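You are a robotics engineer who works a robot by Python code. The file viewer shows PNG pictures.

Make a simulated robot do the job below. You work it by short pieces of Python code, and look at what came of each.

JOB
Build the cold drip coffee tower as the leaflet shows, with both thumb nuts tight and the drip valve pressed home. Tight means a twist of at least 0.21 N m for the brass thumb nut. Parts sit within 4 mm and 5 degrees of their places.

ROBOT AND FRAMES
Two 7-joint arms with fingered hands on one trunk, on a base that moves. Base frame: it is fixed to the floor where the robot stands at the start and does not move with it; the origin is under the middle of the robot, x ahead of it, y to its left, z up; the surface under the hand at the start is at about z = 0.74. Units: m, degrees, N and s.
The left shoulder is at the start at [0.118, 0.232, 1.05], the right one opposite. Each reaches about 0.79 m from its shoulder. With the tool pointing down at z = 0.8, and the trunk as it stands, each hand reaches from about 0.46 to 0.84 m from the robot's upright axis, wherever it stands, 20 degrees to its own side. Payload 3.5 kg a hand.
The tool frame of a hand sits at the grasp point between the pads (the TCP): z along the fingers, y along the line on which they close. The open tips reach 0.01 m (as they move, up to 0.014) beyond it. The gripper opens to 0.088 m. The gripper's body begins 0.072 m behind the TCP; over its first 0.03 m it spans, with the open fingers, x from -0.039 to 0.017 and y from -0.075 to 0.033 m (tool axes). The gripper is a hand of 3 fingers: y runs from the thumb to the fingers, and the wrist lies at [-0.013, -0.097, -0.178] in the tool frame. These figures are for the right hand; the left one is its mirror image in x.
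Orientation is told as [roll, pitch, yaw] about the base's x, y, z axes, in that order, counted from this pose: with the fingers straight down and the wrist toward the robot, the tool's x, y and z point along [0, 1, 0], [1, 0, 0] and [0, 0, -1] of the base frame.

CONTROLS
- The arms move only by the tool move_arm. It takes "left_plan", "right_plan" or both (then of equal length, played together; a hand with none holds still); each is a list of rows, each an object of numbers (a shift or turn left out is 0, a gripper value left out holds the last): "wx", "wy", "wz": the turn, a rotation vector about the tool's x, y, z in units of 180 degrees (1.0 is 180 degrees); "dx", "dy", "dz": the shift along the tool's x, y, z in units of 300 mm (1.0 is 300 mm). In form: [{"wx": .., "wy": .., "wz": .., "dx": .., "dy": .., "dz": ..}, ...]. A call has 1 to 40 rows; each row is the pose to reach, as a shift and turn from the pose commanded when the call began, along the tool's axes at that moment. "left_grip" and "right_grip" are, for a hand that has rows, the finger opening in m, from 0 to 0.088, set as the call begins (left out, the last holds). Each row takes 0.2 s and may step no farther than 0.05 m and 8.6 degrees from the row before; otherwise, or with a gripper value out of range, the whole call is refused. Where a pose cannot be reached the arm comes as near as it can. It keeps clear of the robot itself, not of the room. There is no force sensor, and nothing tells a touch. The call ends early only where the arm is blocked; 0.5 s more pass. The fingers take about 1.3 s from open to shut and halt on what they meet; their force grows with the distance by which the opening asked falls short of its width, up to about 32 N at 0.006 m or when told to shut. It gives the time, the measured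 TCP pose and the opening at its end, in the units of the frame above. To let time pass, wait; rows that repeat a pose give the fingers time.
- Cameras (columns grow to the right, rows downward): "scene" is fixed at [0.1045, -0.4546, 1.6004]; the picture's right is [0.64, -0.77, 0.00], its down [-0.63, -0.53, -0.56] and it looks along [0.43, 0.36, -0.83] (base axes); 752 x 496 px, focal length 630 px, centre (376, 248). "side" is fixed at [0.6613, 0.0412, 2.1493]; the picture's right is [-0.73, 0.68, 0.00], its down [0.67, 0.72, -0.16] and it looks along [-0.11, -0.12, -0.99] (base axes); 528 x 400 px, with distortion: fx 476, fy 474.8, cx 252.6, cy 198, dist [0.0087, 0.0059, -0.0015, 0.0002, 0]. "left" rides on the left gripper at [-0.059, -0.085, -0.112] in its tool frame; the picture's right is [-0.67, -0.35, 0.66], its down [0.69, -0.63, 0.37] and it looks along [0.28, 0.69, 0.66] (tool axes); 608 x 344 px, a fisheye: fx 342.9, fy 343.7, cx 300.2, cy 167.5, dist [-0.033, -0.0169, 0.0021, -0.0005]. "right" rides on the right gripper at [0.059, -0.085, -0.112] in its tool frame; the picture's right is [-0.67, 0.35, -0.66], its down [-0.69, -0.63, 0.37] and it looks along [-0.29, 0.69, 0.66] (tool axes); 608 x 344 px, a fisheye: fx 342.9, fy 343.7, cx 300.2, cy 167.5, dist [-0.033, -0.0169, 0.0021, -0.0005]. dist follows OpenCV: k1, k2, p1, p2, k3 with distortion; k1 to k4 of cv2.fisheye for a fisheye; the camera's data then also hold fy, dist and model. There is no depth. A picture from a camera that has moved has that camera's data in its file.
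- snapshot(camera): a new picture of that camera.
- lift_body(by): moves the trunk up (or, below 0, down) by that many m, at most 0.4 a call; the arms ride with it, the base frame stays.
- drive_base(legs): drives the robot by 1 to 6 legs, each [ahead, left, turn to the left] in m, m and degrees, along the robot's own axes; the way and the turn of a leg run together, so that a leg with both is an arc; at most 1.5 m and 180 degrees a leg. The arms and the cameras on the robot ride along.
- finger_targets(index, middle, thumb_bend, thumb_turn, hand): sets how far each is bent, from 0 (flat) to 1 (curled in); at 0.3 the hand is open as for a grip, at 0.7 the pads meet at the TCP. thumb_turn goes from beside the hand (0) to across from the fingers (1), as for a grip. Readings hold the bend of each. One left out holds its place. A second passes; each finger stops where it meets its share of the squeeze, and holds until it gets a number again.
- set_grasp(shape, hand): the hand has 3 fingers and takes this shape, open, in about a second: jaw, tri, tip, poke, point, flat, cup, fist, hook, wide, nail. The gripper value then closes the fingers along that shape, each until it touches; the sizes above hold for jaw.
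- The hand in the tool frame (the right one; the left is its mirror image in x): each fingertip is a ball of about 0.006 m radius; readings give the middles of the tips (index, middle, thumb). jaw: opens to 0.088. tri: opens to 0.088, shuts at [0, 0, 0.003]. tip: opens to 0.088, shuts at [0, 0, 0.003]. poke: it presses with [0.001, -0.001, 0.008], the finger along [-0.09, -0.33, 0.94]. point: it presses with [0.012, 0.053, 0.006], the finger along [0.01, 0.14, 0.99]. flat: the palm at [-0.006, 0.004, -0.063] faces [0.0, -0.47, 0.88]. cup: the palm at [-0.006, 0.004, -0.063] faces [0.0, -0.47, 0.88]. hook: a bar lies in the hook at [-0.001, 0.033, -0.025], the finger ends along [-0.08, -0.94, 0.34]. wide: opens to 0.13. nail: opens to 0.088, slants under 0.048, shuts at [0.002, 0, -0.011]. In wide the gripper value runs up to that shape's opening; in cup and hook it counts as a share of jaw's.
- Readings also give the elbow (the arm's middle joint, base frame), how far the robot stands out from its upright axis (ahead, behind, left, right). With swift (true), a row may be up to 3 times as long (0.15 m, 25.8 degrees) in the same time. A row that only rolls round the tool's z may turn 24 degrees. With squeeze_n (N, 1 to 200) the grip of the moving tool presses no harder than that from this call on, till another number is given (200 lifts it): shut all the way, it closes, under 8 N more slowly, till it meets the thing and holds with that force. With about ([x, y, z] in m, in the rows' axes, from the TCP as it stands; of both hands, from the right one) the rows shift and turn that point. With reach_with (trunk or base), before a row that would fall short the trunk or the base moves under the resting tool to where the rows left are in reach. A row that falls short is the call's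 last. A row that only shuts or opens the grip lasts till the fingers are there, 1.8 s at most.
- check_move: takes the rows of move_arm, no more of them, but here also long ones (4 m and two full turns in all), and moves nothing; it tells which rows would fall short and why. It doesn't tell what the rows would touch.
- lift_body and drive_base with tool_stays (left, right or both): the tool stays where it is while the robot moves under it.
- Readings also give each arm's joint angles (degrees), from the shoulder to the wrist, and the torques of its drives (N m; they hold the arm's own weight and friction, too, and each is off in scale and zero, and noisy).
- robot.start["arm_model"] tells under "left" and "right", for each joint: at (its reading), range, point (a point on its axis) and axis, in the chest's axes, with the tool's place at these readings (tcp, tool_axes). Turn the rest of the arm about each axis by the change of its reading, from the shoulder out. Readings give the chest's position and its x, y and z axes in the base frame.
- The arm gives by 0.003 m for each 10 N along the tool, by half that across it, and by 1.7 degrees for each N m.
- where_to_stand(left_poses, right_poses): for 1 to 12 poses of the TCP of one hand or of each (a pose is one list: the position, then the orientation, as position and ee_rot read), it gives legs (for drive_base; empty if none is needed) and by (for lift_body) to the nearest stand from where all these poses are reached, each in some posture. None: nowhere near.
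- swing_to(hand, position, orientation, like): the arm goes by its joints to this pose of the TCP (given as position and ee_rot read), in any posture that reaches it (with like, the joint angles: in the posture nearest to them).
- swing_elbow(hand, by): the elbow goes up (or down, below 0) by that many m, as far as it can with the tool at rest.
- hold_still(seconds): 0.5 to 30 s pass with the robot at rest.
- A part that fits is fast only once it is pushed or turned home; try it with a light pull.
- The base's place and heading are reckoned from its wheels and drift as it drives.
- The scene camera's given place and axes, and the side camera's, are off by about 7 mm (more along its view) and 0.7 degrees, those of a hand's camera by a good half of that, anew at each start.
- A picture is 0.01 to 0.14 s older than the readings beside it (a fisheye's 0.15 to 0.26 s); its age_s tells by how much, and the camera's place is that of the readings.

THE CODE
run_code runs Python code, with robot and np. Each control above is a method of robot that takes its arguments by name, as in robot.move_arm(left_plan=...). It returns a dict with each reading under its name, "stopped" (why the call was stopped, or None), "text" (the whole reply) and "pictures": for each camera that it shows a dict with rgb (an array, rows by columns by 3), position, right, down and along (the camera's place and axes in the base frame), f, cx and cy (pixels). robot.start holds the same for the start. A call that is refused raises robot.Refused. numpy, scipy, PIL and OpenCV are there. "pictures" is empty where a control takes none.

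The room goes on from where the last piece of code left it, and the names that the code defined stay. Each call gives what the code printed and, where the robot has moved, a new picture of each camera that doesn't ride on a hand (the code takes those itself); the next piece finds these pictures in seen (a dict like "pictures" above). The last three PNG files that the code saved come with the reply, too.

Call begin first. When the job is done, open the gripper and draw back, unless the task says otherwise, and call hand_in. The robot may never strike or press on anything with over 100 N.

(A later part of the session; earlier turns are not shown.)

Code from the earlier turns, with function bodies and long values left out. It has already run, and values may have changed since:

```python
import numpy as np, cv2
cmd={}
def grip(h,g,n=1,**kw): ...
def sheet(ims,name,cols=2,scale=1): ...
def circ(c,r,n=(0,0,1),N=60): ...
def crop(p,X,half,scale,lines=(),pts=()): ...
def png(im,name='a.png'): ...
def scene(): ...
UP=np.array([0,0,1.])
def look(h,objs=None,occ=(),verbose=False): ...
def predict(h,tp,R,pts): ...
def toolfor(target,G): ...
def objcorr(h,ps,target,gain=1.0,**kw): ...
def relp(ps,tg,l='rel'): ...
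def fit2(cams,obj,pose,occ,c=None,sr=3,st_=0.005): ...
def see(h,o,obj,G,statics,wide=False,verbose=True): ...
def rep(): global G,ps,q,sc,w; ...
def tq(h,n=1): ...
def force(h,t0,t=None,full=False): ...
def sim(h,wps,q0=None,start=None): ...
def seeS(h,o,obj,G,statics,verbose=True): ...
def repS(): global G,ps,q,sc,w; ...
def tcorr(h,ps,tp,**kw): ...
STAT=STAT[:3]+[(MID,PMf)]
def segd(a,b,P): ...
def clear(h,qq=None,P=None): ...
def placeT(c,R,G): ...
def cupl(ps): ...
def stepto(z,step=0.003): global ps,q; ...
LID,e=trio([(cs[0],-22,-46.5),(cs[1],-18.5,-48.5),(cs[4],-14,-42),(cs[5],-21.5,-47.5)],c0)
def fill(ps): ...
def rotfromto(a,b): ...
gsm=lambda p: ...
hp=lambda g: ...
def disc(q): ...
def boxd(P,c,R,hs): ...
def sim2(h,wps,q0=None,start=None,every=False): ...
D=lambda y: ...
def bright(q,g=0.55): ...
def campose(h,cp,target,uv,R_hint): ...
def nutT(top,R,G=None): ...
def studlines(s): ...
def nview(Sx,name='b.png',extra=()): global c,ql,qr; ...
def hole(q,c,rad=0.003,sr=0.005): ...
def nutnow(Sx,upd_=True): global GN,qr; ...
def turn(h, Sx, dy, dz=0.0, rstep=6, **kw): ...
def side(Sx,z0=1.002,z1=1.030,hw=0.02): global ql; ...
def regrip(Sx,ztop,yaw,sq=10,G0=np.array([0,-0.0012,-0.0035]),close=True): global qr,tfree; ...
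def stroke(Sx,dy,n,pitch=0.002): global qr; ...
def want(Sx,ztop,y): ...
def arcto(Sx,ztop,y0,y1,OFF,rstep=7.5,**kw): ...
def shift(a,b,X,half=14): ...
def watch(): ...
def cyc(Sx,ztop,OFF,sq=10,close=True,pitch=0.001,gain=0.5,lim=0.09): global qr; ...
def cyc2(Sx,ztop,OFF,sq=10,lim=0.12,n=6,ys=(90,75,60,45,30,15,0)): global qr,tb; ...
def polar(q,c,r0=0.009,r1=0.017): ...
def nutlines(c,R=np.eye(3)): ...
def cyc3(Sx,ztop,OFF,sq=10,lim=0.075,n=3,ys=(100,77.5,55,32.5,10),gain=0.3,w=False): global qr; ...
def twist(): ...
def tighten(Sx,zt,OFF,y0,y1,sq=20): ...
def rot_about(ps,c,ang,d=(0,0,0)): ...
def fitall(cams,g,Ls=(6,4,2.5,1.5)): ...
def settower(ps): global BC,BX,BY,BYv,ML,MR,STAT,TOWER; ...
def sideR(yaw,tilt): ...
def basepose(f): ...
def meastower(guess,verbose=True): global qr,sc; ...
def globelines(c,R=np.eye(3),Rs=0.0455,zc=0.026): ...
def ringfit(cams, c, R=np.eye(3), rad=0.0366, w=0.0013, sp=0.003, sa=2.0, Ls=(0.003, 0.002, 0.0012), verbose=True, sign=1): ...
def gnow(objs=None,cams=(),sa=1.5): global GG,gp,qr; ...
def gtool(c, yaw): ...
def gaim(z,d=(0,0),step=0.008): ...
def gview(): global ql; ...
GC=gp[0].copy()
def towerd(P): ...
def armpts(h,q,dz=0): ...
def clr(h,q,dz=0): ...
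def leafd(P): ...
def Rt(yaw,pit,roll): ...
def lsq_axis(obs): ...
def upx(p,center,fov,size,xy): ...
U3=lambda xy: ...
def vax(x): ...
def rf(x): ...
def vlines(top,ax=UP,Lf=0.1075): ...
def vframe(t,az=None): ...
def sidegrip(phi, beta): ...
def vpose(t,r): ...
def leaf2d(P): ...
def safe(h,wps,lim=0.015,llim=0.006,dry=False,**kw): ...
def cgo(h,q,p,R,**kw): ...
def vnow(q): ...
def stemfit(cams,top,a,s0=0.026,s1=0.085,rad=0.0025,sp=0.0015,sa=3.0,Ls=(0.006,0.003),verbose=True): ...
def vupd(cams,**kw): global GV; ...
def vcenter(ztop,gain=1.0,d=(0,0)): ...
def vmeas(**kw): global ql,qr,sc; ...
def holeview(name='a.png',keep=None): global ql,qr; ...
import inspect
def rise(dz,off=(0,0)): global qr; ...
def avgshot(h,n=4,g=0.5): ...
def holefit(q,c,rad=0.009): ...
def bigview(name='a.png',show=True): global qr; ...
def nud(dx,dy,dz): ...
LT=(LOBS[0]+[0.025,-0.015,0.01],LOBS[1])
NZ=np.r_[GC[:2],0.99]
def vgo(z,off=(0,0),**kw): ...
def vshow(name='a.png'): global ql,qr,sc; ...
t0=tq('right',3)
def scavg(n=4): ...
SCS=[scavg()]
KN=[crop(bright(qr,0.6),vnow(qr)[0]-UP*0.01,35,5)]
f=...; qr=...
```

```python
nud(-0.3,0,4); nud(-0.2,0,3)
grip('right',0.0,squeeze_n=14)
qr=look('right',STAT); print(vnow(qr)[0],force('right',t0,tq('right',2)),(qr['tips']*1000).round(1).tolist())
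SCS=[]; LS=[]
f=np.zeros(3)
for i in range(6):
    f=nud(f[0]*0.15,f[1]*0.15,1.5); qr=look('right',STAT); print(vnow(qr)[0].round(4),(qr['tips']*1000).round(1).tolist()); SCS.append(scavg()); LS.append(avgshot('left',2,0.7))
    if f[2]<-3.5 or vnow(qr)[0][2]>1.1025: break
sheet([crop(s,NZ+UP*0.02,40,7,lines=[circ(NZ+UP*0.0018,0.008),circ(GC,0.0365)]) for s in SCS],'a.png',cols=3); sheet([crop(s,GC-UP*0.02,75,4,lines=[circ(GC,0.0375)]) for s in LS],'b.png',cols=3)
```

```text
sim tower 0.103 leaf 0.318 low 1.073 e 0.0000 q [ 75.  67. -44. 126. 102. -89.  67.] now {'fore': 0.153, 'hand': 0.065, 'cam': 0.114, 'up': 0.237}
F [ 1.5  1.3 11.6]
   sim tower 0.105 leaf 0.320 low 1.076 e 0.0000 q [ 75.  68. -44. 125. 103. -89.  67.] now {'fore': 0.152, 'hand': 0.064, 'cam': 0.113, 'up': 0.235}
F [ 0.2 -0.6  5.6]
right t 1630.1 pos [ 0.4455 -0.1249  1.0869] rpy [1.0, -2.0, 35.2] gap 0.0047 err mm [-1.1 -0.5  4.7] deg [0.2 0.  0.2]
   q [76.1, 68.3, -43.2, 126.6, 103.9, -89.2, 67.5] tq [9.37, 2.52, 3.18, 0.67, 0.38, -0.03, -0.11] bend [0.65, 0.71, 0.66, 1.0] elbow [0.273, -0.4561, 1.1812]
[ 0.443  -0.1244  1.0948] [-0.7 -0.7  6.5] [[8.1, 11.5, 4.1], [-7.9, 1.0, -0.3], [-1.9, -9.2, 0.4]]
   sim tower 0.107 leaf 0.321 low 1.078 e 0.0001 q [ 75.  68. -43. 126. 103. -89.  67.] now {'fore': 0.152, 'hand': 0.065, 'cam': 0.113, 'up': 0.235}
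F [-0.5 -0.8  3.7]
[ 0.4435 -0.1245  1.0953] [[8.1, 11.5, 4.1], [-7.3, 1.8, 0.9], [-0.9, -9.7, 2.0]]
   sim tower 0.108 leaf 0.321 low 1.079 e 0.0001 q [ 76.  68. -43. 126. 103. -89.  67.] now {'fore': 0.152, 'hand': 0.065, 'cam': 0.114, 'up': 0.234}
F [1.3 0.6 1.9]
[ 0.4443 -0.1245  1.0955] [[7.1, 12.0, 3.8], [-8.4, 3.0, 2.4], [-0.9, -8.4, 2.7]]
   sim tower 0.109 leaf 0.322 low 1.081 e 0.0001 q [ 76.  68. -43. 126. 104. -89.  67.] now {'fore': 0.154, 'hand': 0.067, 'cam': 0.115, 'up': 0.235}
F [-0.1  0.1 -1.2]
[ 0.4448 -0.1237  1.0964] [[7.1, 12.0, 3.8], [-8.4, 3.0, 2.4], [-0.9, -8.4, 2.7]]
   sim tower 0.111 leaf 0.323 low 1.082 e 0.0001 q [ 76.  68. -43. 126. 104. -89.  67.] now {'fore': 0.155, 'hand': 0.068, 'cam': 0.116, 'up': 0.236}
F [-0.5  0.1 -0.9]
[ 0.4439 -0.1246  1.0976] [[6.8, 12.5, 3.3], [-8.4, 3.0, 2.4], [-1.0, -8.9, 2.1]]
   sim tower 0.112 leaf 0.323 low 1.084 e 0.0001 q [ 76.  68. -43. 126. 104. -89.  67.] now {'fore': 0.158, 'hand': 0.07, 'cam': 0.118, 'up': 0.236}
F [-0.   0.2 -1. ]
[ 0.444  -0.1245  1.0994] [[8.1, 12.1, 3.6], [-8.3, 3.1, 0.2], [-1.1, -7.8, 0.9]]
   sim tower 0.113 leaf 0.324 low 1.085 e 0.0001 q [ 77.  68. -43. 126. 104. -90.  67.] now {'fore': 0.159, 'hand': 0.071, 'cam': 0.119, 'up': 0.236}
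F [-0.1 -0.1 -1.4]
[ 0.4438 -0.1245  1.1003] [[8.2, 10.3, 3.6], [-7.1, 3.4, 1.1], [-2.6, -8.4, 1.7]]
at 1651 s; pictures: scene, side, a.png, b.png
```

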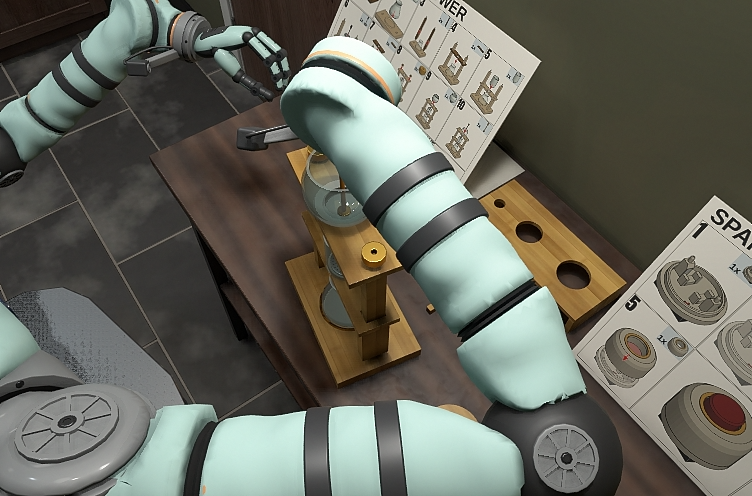

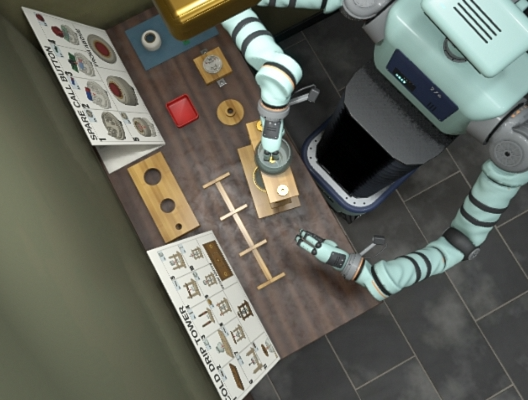

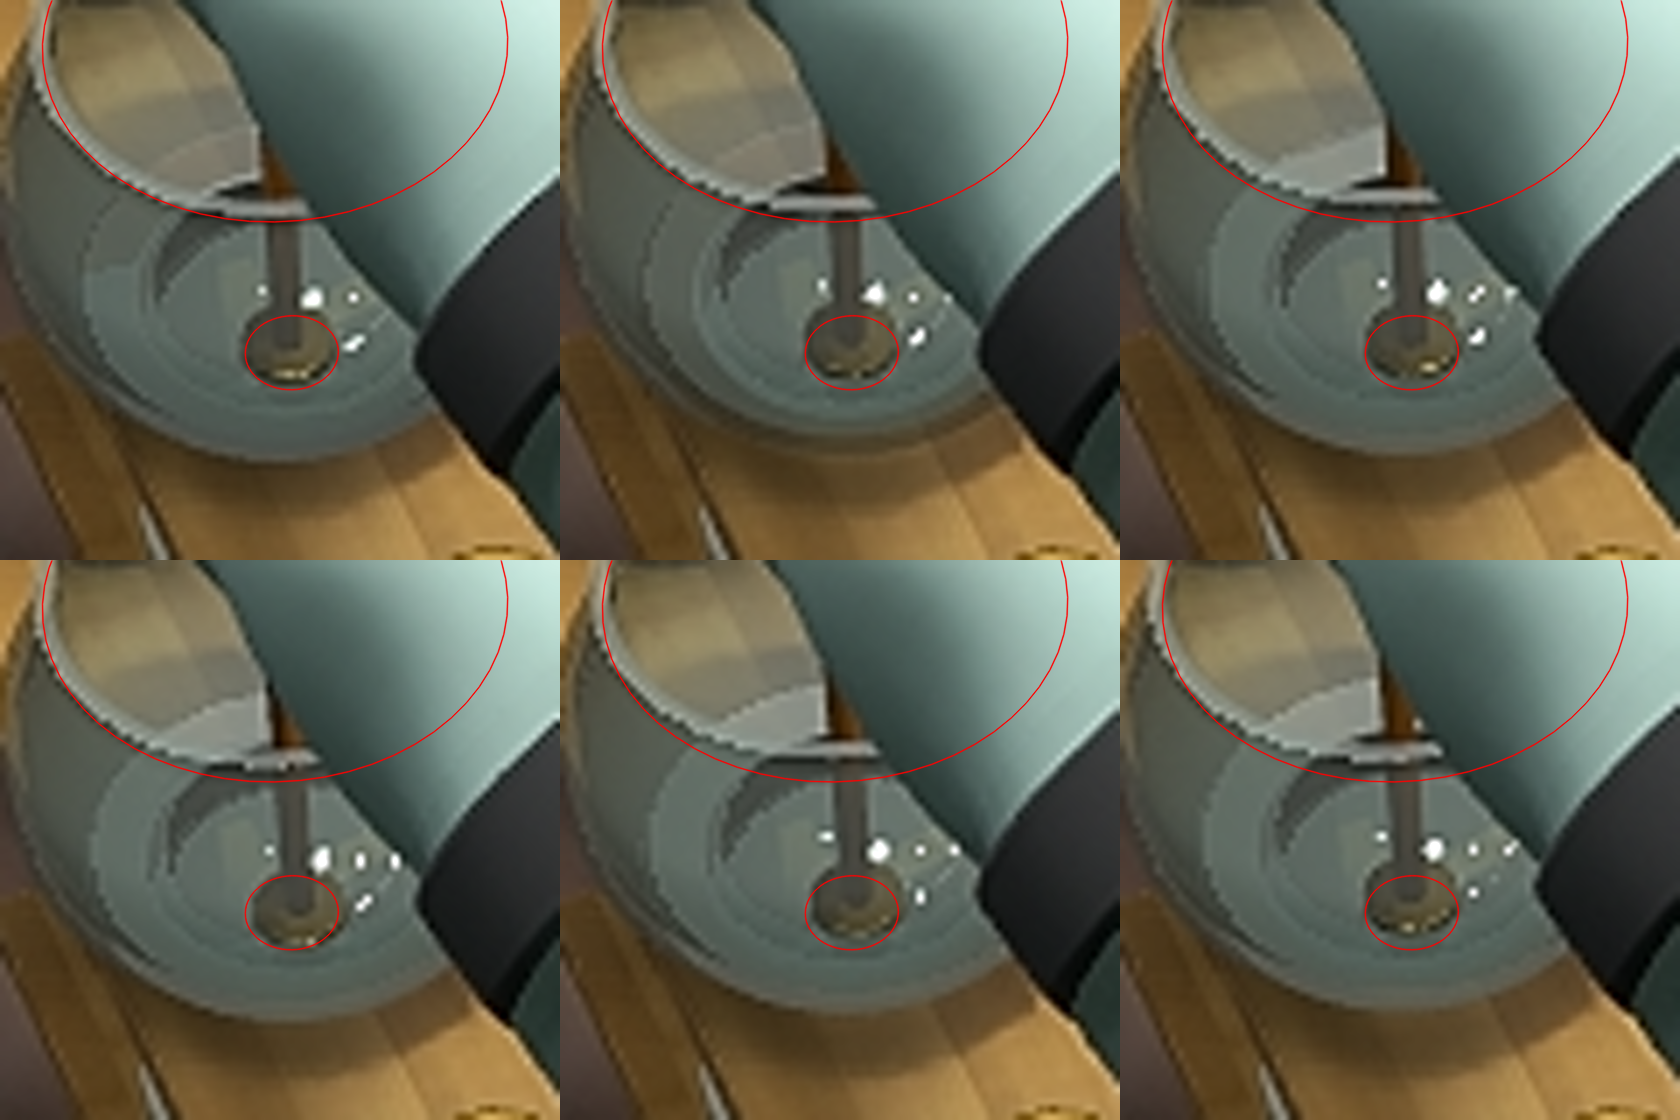

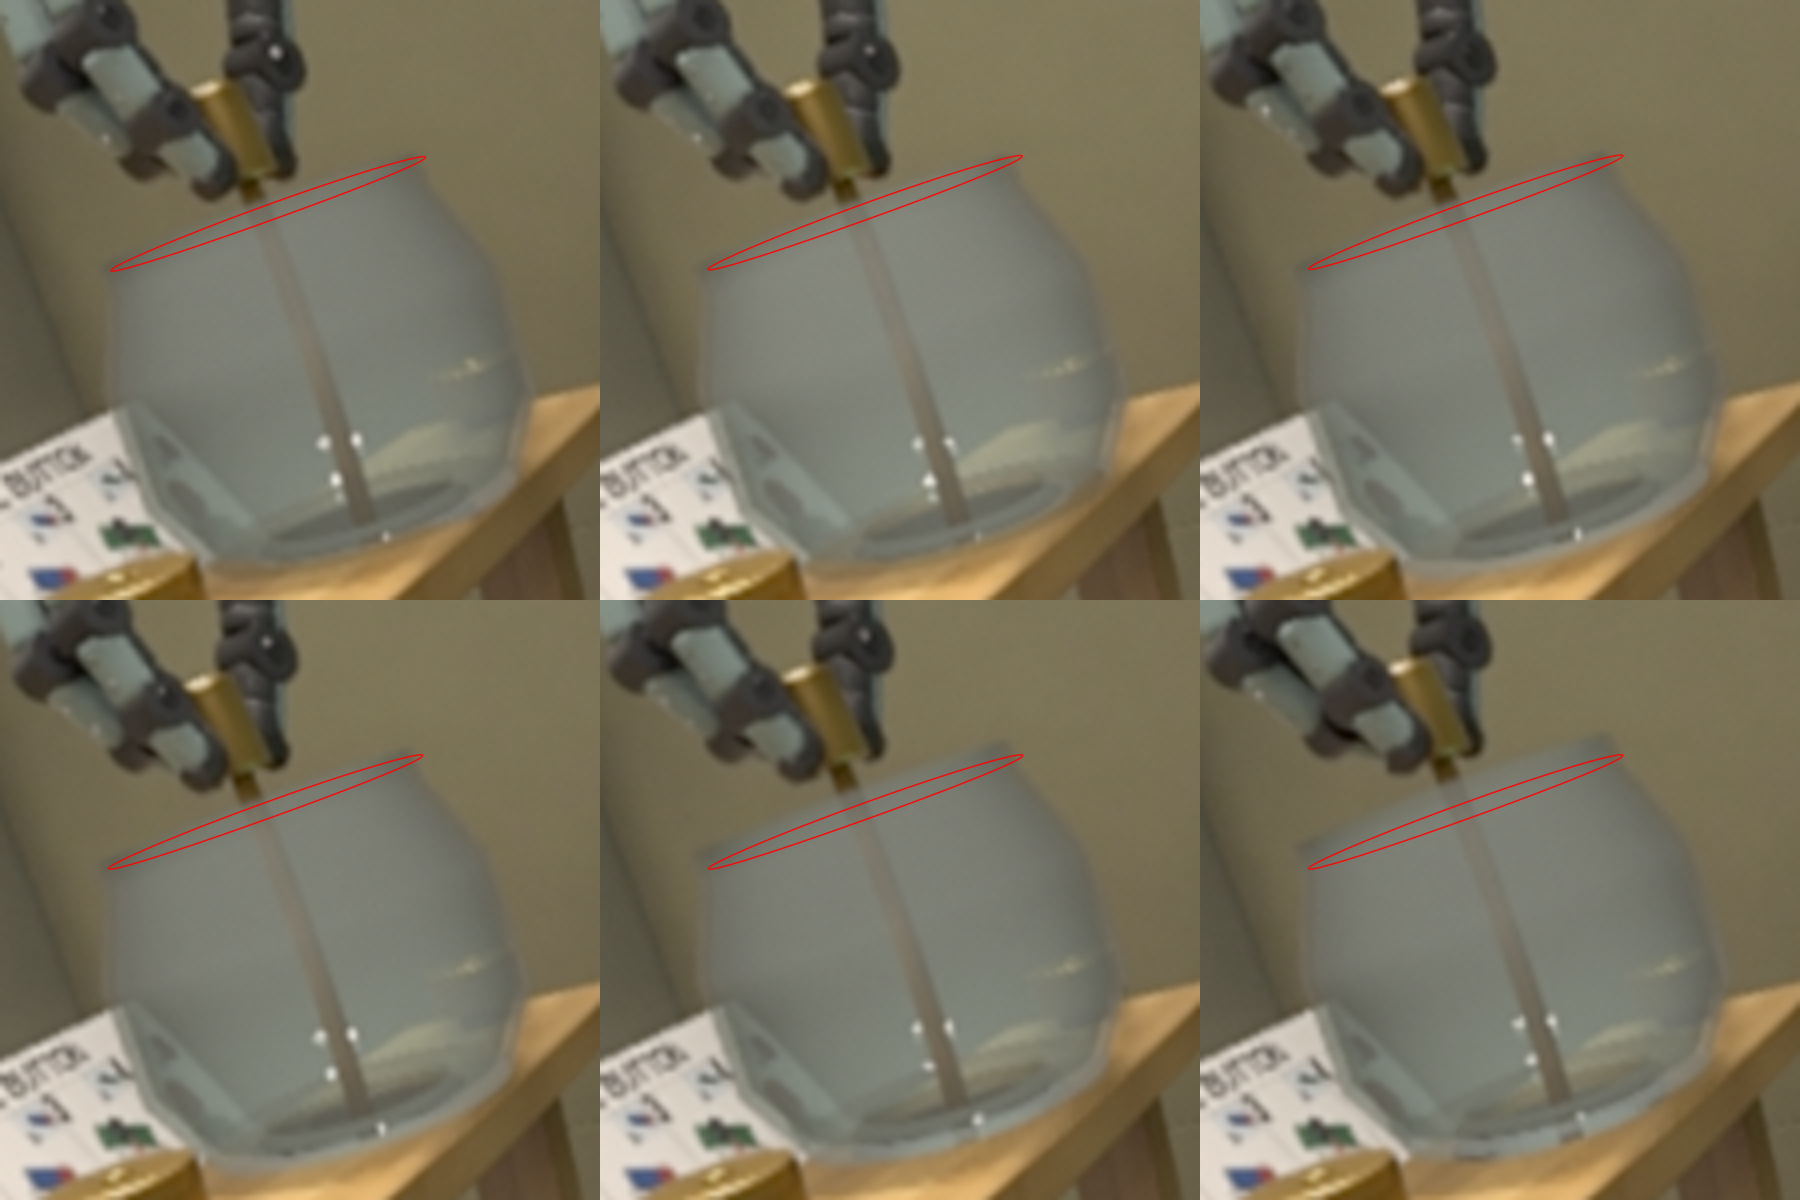

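```python
for d in [(-0.5,-0.5,-2),(0,0,-2),(0,0,-1.5),(0,0,-1.5)]:
    f=nud(*d); qr=look('right',STAT); print(vnow(qr)[0].round(4))
    if f[2]>1.5: break
ql=look('left',STAT); sc=scene()
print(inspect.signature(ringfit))
r=ringfit([qr,ql,sc],GC,np.eye(3),0.0365); print(r)
sheet([crop(bright(qr,0.7),GC,130,2.3,lines=[circ(GC,0.0365)]),crop(bright(ql,0.7),GC-UP*0.02,75,4,lines=[circ(GC,0.0375)])],'a.png',cols=2)
```

```text
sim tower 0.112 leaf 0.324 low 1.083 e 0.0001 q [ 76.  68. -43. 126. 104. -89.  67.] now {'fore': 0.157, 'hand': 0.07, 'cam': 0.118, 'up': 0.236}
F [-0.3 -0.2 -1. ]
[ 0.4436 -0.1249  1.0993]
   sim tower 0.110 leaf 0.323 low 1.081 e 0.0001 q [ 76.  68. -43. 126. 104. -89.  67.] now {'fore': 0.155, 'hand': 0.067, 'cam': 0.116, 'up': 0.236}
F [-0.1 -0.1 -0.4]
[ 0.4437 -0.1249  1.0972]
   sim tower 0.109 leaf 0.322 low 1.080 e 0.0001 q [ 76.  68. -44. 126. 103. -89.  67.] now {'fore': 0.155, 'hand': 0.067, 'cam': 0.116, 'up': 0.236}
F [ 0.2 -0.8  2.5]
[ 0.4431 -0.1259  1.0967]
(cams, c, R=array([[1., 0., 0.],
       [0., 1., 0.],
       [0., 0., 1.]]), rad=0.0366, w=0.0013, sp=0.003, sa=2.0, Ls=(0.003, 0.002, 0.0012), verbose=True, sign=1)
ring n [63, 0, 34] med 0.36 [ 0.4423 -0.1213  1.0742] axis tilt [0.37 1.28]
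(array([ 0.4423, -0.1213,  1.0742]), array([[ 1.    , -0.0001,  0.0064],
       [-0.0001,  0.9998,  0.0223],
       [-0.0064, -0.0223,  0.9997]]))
at 1658 s; pictures: scene, side, a.png
```

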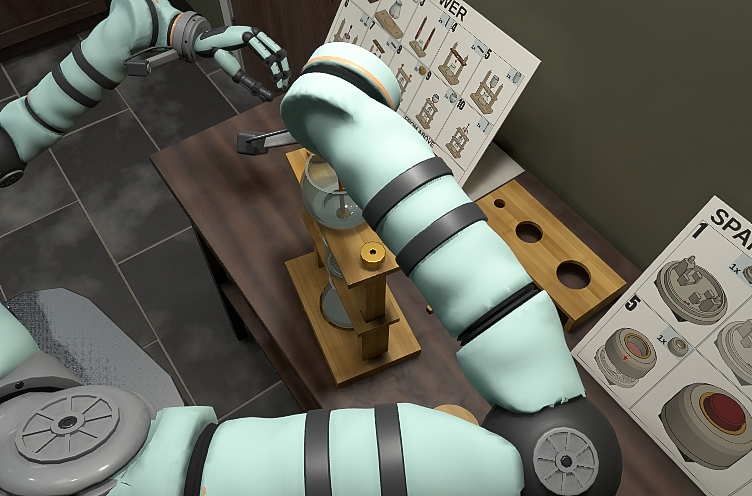

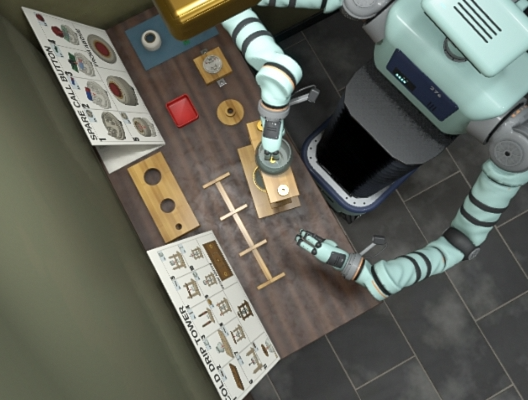

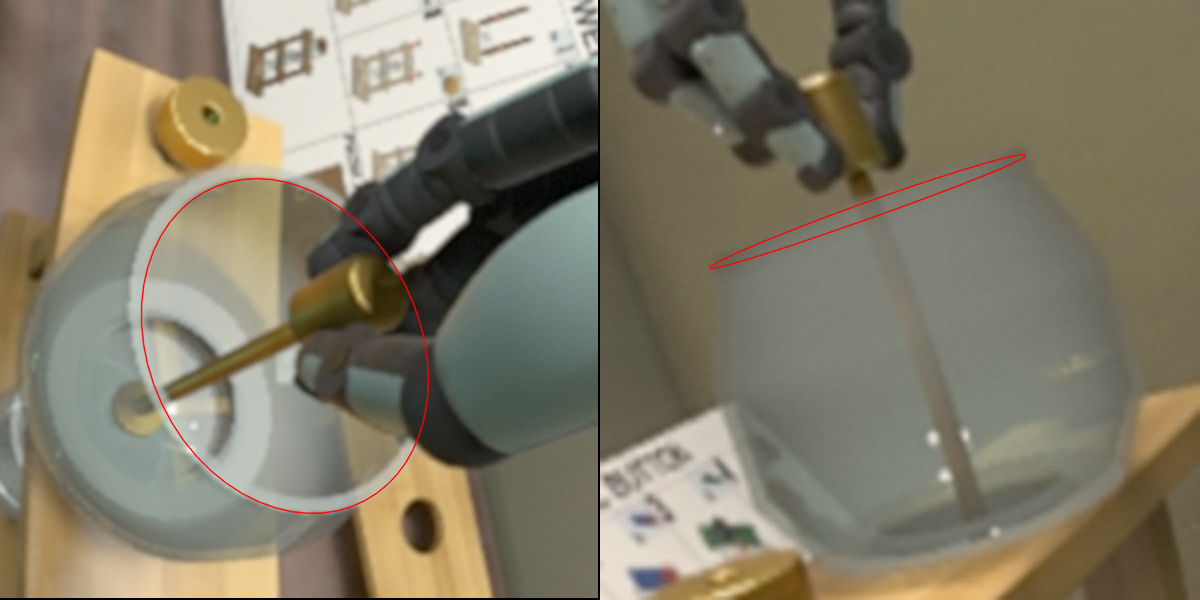

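```python
nud(0.2,0,0.8)
grip('right',0.036)
safe('right',[(cmd['right'][0]+[0,0,0.03],None),(np.r_[GC[:2],1.16],D(35))],step=0.008)
qr=look('right',STAT); ql=look('left',STAT); sc=scene()
r=ringfit([qr,sc],GC,np.eye(3),0.0365)
KT=np.r_[GC[:2],1.0985]
tp,aa=stemfit([qr,ql],KT,UP,s0=0.024,s1=0.08)
sheet([crop(bright(qr,0.7),GC,110,2.7,lines=[circ(GC,0.0365)]+vlines(KT,UP,0.1062)),crop(bright(ql,0.7),GC-UP*0.02,75,4,lines=[circ(GC,0.0375)]+vlines(KT,UP,0.1062)),crop(sc,GC-UP*0.02,60,5,lines=[circ(GC,0.0365)]+vlines(KT,UP,0.1062))],'a.png',cols=3)
```

```text
sim tower 0.109 leaf 0.322 low 1.080 e 0.0001 q [ 76.  68. -44. 126. 104. -89.  67.] now {'fore': 0.155, 'hand': 0.067, 'cam': 0.116, 'up': 0.236}
F [ 0.4 -1.   2.3]
right t 1660.8 pos [ 0.4439 -0.1251  1.0873] rpy [0.9, -1.8, 35.3] gap 0.034 err mm [-2.5 -0.2  0.8] deg [-0.   0.1  0.3]
   q [76.5, 68.6, -43.3, 126.8, 104.3, -89.3, 67.8] tq [10.96, 3.93, 5.16, 0.23, -0.34, 0.12, 0.0] bend [0.53, 0.54, 0.54, 1.0] elbow [0.2737, -0.4548, 1.1822]
right t 1663.3 pos [ 0.4449 -0.1223  1.1617] rpy [0.0, 0.2, 35.3] gap 0.034 err mm [1.2 0.8 1.7] deg [-0.1  0.2  0.3]
   q [90.6, 68.7, -44.8, 119.6, 119.2, -97.7, 69.1] tq [11.11, 3.52, 5.01, -0.24, -0.25, 0.05, -0.05] bend [0.53, 0.54, 0.54, 1.0] elbow [0.2814, -0.4425, 1.2366]
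   sim tower 0.123 leaf 0.329 low 1.095 e 0.0000 q [ 89.  68. -44. 119. 118. -98.  69.] now {'fore': 0.222, 'hand': 0.142, 'cam': 0.186, 'up': 0.247}
ring n [75, 77] med 0.19 [ 0.4433 -0.1218  1.073 ] axis tilt [ 0.31 -0.11]
stem n [28, 27] med 0.15 dtop [0.2 1.1 0. ] axis deg [ 0.2 -0.2] was [0. 0.]
at 1664 s; pictures: scene, side, a.png
```

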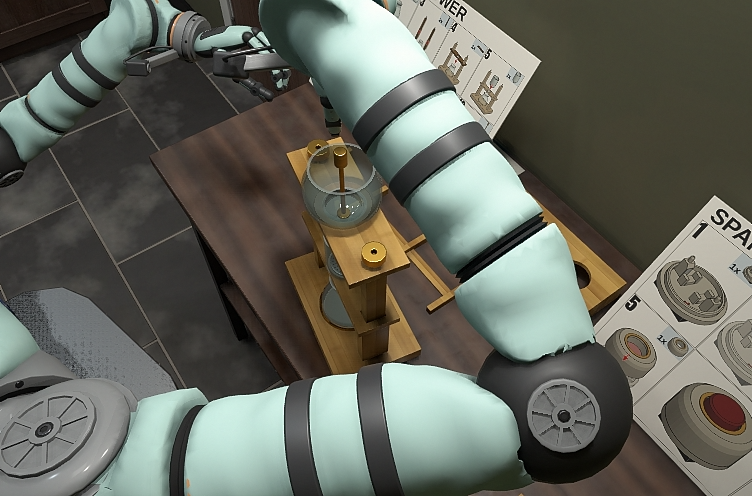

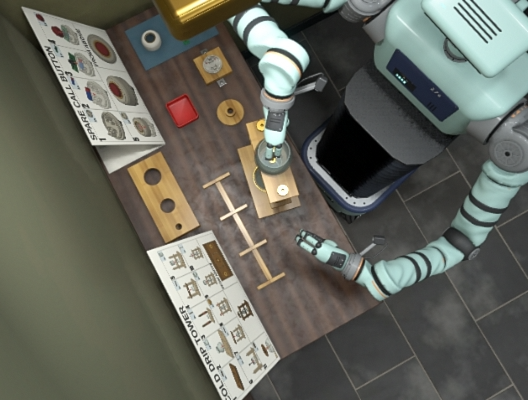

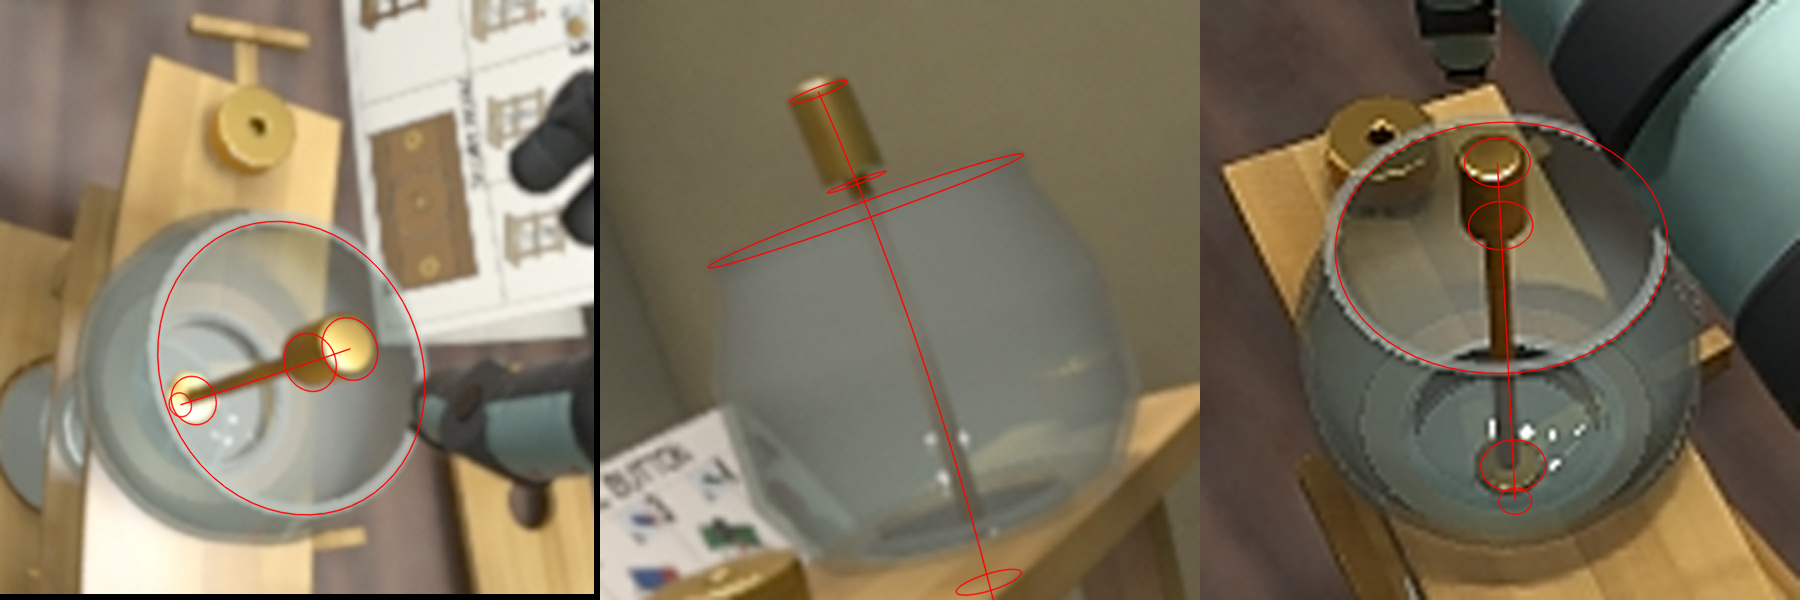

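```python
GC=np.array([0.4435,-0.1220,1.0728]); KT=np.r_[GC[:2],1.099]; GTOP=1.10
pl=LT[0]+[-0.005,-0.03,-0.085]
safe('left',[(pl,LT[1])],dry=True)
safe('left',[(pl,LT[1])],step=0.015)
ql=avgshot('left',6,0.7); print(ql['position'])
N0=np.r_[GC[:2],0.985]
sheet([crop(ql,N0,30,12),crop(ql,N0,30,12,lines=vlines(KT,UP,0.1062)+[circ(np.r_[GC[:2],0.9775],0.008)])],'a.png',cols=2); png(ql['rgb'],'b.png')
```

```text
sim tower 0.136 leaf 0.235 low 0.916 e 0.0000 q [ 30.  19. -10.  94. 108. -62. -19.]
left t 1665.9 pos [0.5136 0.0362 0.9443] rpy [-34.0, -43.0, -42.0] gap 0.0105 err mm [1.  0.7 1.7] deg [-0.1 -0.2  0.3]
   q [29.6, 19.6, -10.8, 95.0, 108.0, -61.5, -18.2] tq [12.15, 2.28, 1.55, 3.25, 0.47, 0.6, 0.06] bend [0.66, 0.66, 0.66, 1.0] elbow [0.1976, 0.3186, 0.9078]
   sim tower 0.136 leaf 0.235 low 0.916 e 0.0000 q [ 30.  19. -10.  94. 108. -62. -19.] now {'fore': 0.194, 'hand': 0.104, 'cam': 0.137, 'up': 0.362}
[0.421  0.1378 0.9768]
at 1669 s; pictures: scene, side, a.png, b.png
```

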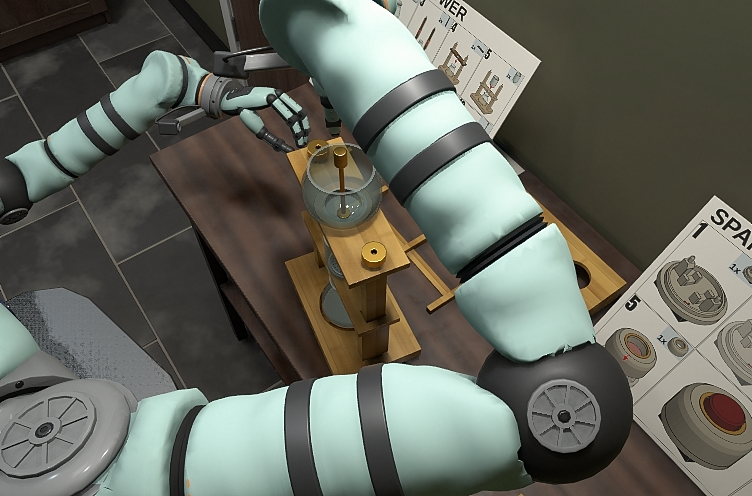

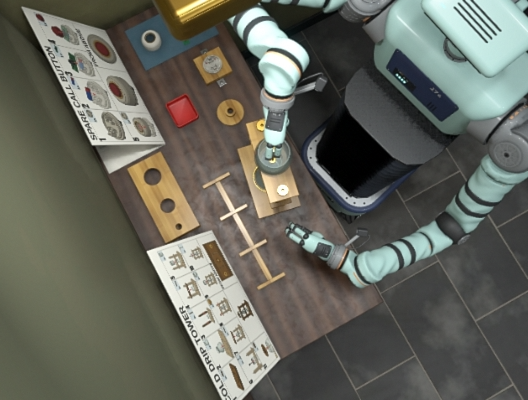

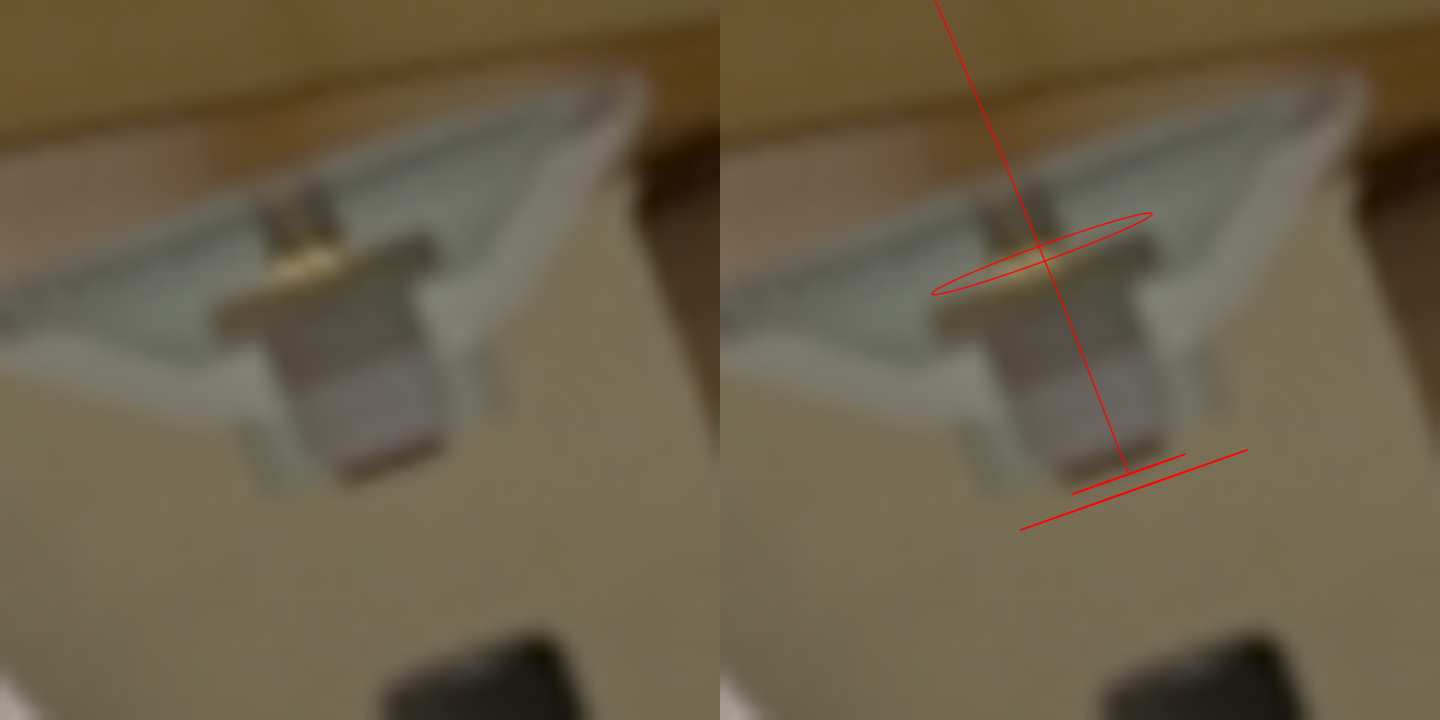

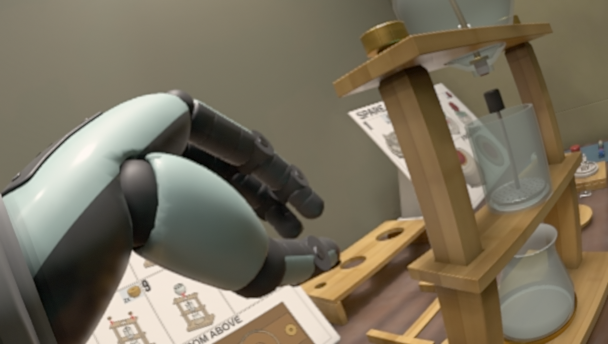

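```python
safe('left',[LT],quiet=True)
print(LID)
W=[(np.array([0.44,-0.22,1.17]),D(28)),(np.array([0.43,-0.35,1.10]),D(20)),(np.array([0.41,-0.365,0.88]),D(15))]
safe('right',W,dry=True)
safe('right',W,grip=0.06)
qr=look('right'); sc=scene(); q1=qr
L=[circ(LID,0.0155),circ(LID,0.009),circ(np.r_[LID[:2],0.7505],0.0405)]
sheet([crop(bright(qr,0.7),LID,70,5),crop(bright(qr,0.7),LID,70,5,lines=L)],'a.png',cols=2); png(bright(qr,0.7)['rgb'],'b.png')
```

```text
sim tower 0.140 leaf 0.242 low 0.928 e 0.0001 q [ 36.  28.  -9. 100. 110. -63.  -4.] now {'fore': 0.235, 'hand': 0.146, 'cam': 0.178, 'up': 0.377}
[ 0.3899 -0.3536  0.7625]
   sim tower 0.110 leaf 0.186 low 0.875 e 0.0000 q [ 27. 100. -46. 124.  63. -35.  53.]
right t 1674.8 pos [ 0.4084 -0.3678  0.8815] rpy [0.2, 0.0, 15.3] gap 0.0615 err mm [-1.6 -2.8  1.5] deg [0.2 0.1 0.3]
   q [27.6, 101.4, -47.8, 125.0, 62.6, -33.0, 53.1] tq [6.65, 8.24, 4.73, 0.92, -0.08, 0.07, -0.09] bend [0.43, 0.43, 0.42, 0.99] elbow [0.1034, -0.5355, 1.2037]
   sim tower 0.110 leaf 0.186 low 0.875 e 0.0000 q [ 27. 100. -46. 124.  63. -35.  53.] now {'fore': 0.164, 'hand': 0.118, 'cam': 0.115, 'up': 0.289}
at 1675 s; pictures: scene, side, a.png, b.png
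```

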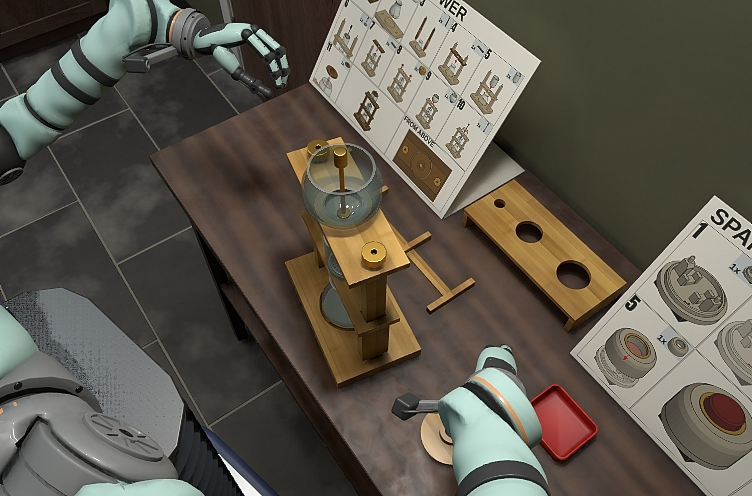

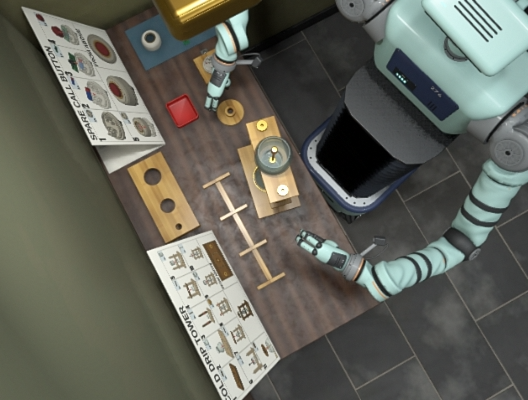

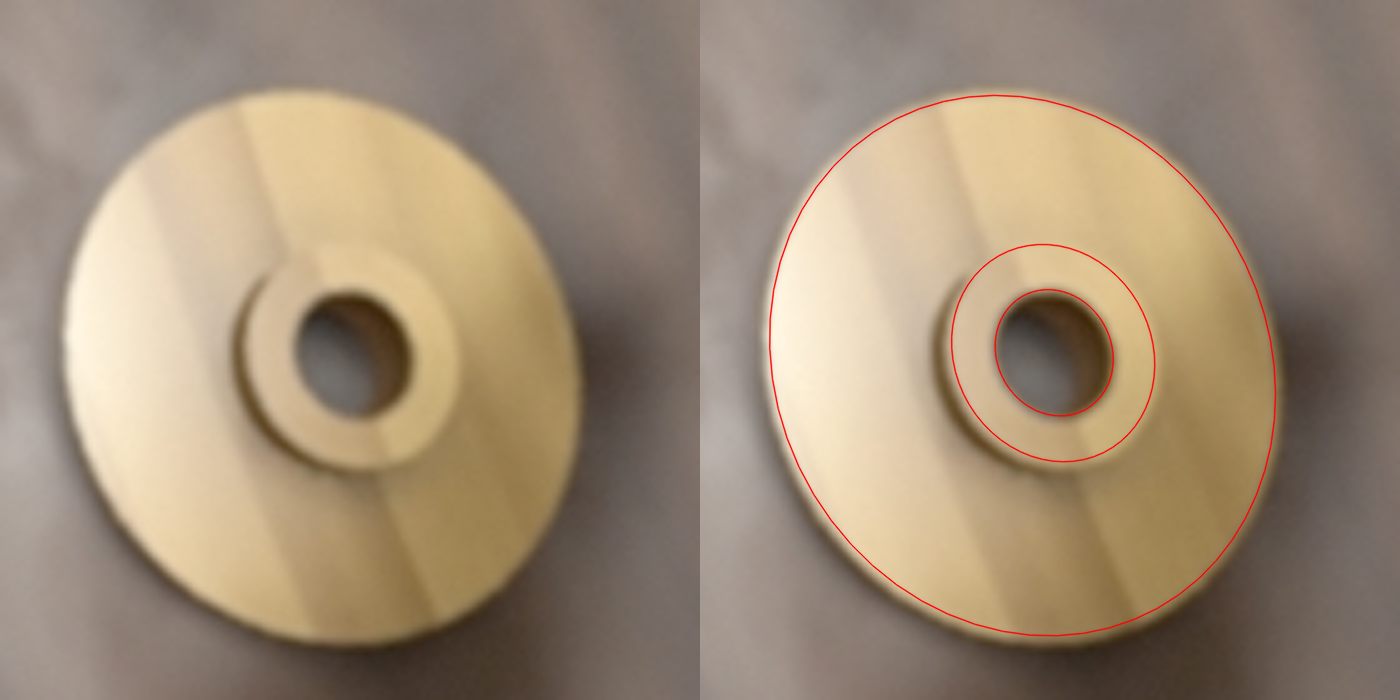

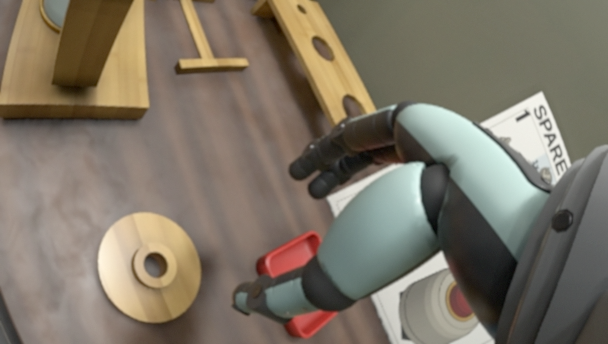

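```python
safe('right',[(np.array([0.365,-0.36,0.805]),Rt(20,0,0))],grip=0.044)
qr=look('right'); q2=qr; print(qr['position'],(qr['tips']*1000).round(1))
h1=hole(q1,LID,0.009); h2=hole(q2,LID,0.009); print(h1,h2)
L=[circ(LID,0.016),circ(LID,0.009),circ(np.r_[LID[:2],0.7505],0.016),circ(np.r_[LID[:2],0.7505],0.041),circ(np.r_[LID[:2],0.7455],0.041)]
sheet([crop(bright(qr,0.7),LID,80,5),crop(bright(qr,0.7),LID,80,5,lines=L)],'a.png',cols=2)
```

```text
right t 1676.5 pos [ 0.3644 -0.3586  0.8042] rpy [0.4, 0.0, 19.8] gap 0.0422 err mm [-0.6  1.4 -0.8] deg [ 0.4  0.1 -0.2]
   q [14.1, 94.2, -47.5, 123.8, 38.6, -27.2, 59.9] tq [5.54, 8.86, 4.08, 1.83, -0.04, 0.1, -0.07] bend [0.52, 0.52, 0.5, 1.0] elbow [0.0937, -0.5381, 1.1585]
   sim tower 0.115 leaf 0.186 low 0.800 e 0.0000 q [ 15.  94. -48. 123.  40. -27.  59.] now {'fore': 0.175, 'hand': 0.13, 'cam': 0.14, 'up': 0.293}
[ 0.2638 -0.3338  0.9183] [[  6.7  28.7   3.6]
 [ -8.   27.8   3.3]
 [  0.3 -29.3   2.4]]
code107:6: RuntimeWarning: invalid value encountered in divide
  k=((r>rad+0.0003)&(r<rad+0.0018)).astype(np.float32); k/=k.sum(); k2=(r<rad-0.0003).astype(np.float32); k-=k2/k2.sum()
(array([ 0.3892, -0.3586,  0.7625]), np.float32(nan)) (array([ 0.3892, -0.3586,  0.7625]), np.float32(nan))
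at 1677 s; pictures: scene, side, a.png
```

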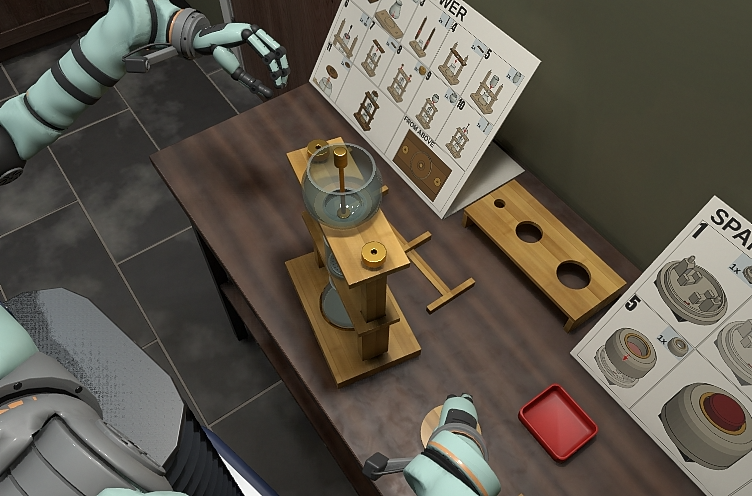

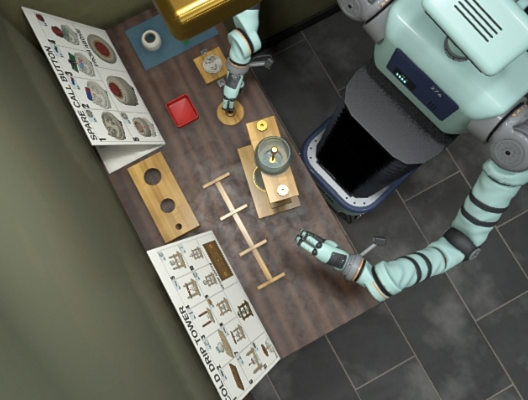

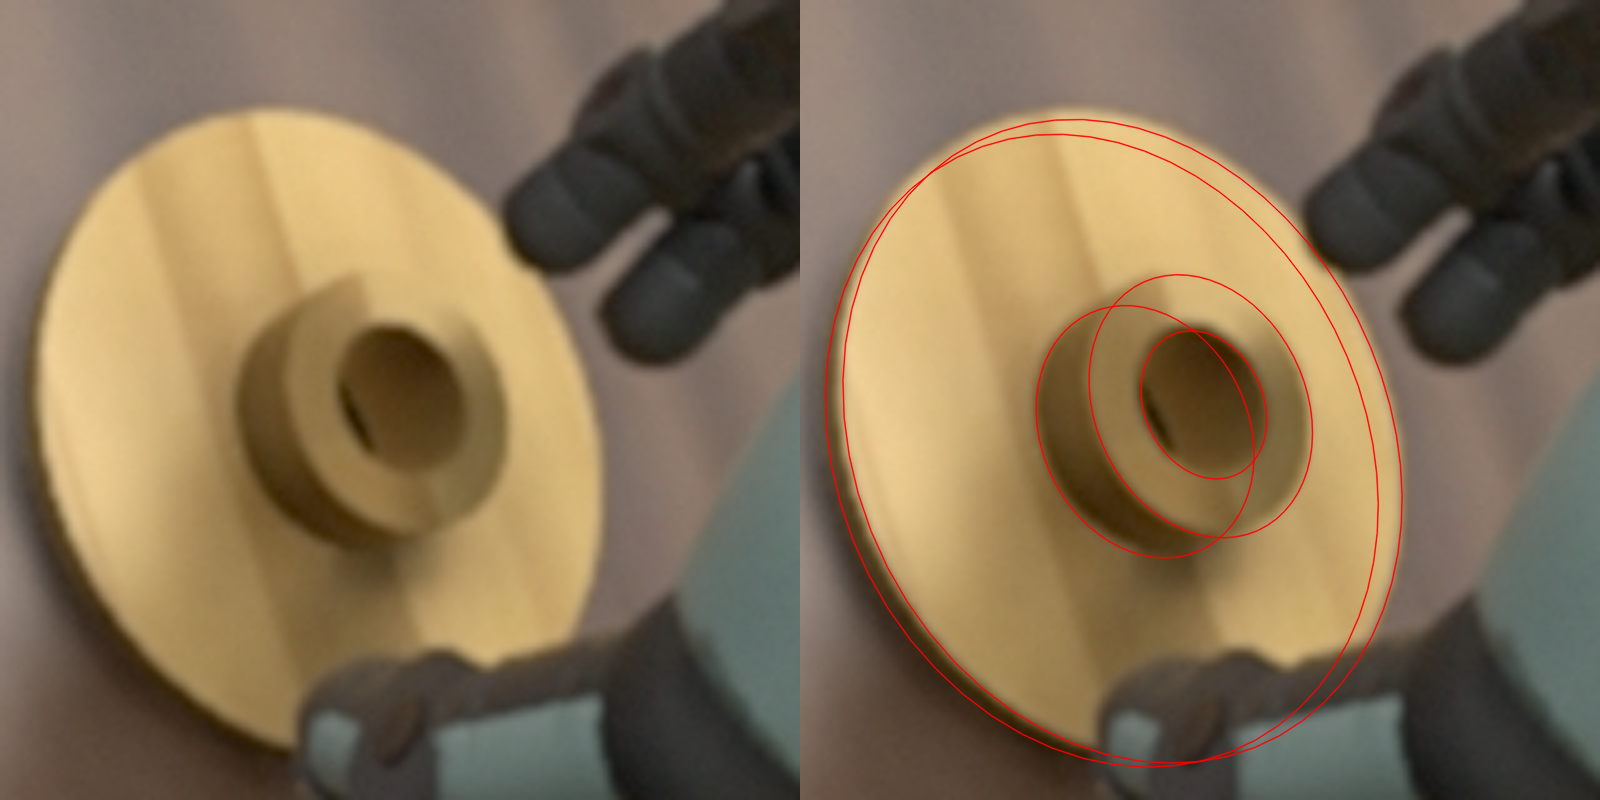

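```python
LID=np.array([0.3899,-0.3533,0.7622])
RL=D(25)
cgo('right',qr,np.r_[LID[:2],0.785],RL,step=0.01,quiet=True); qr=look('right'); print(qr['P']); t0=tq('right',3)
cgo('right',qr,np.r_[LID[:2],0.768],RL,step=0.006,quiet=True); qr=look('right'); print(qr['P'])
cgo('right',qr,np.r_[LID[:2],0.7612],RL,step=0.004,quiet=True); qr=look('right'); print(qr['P'],force('right',t0,tq('right',2)))
def lidlines(c,a=UP): return [circ(c,0.016,a),circ(c,0.009,a),circ(c-a*0.0115,0.016,a),circ(c-a*0.0115,0.0412,a)]
sheet([crop(bright(qr,0.7),LID,90,4),crop(bright(qr,0.7),LID,90,4,lines=lidlines(LID))],'a.png',cols=2)
```

```text
sim tower 0.127 leaf 0.165 low 0.780 e 0.0000 q [ 25.  88. -57. 116.  49. -25.  43.] now {'fore': 0.163, 'hand': 0.114, 'cam': 0.13, 'up': 0.288}
[ 0.3905 -0.3556  0.7858]
   sim tower 0.126 leaf 0.161 low 0.763 e 0.0002 q [ 23.  85. -56. 114.  46. -25.  44.] now {'fore': 0.162, 'hand': 0.113, 'cam': 0.128, 'up': 0.288}
[ 0.3886 -0.3526  0.7681]
   sim tower 0.126 leaf 0.157 low 0.756 e 0.0000 q [ 23.  84. -56. 112.  45. -24.  44.] now {'fore': 0.162, 'hand': 0.113, 'cam': 0.128, 'up': 0.287}
[ 0.3901 -0.3529  0.762 ] [ 0.4 -0.5  0.2]
at 1685 s; pictures: scene, side, a.png
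```

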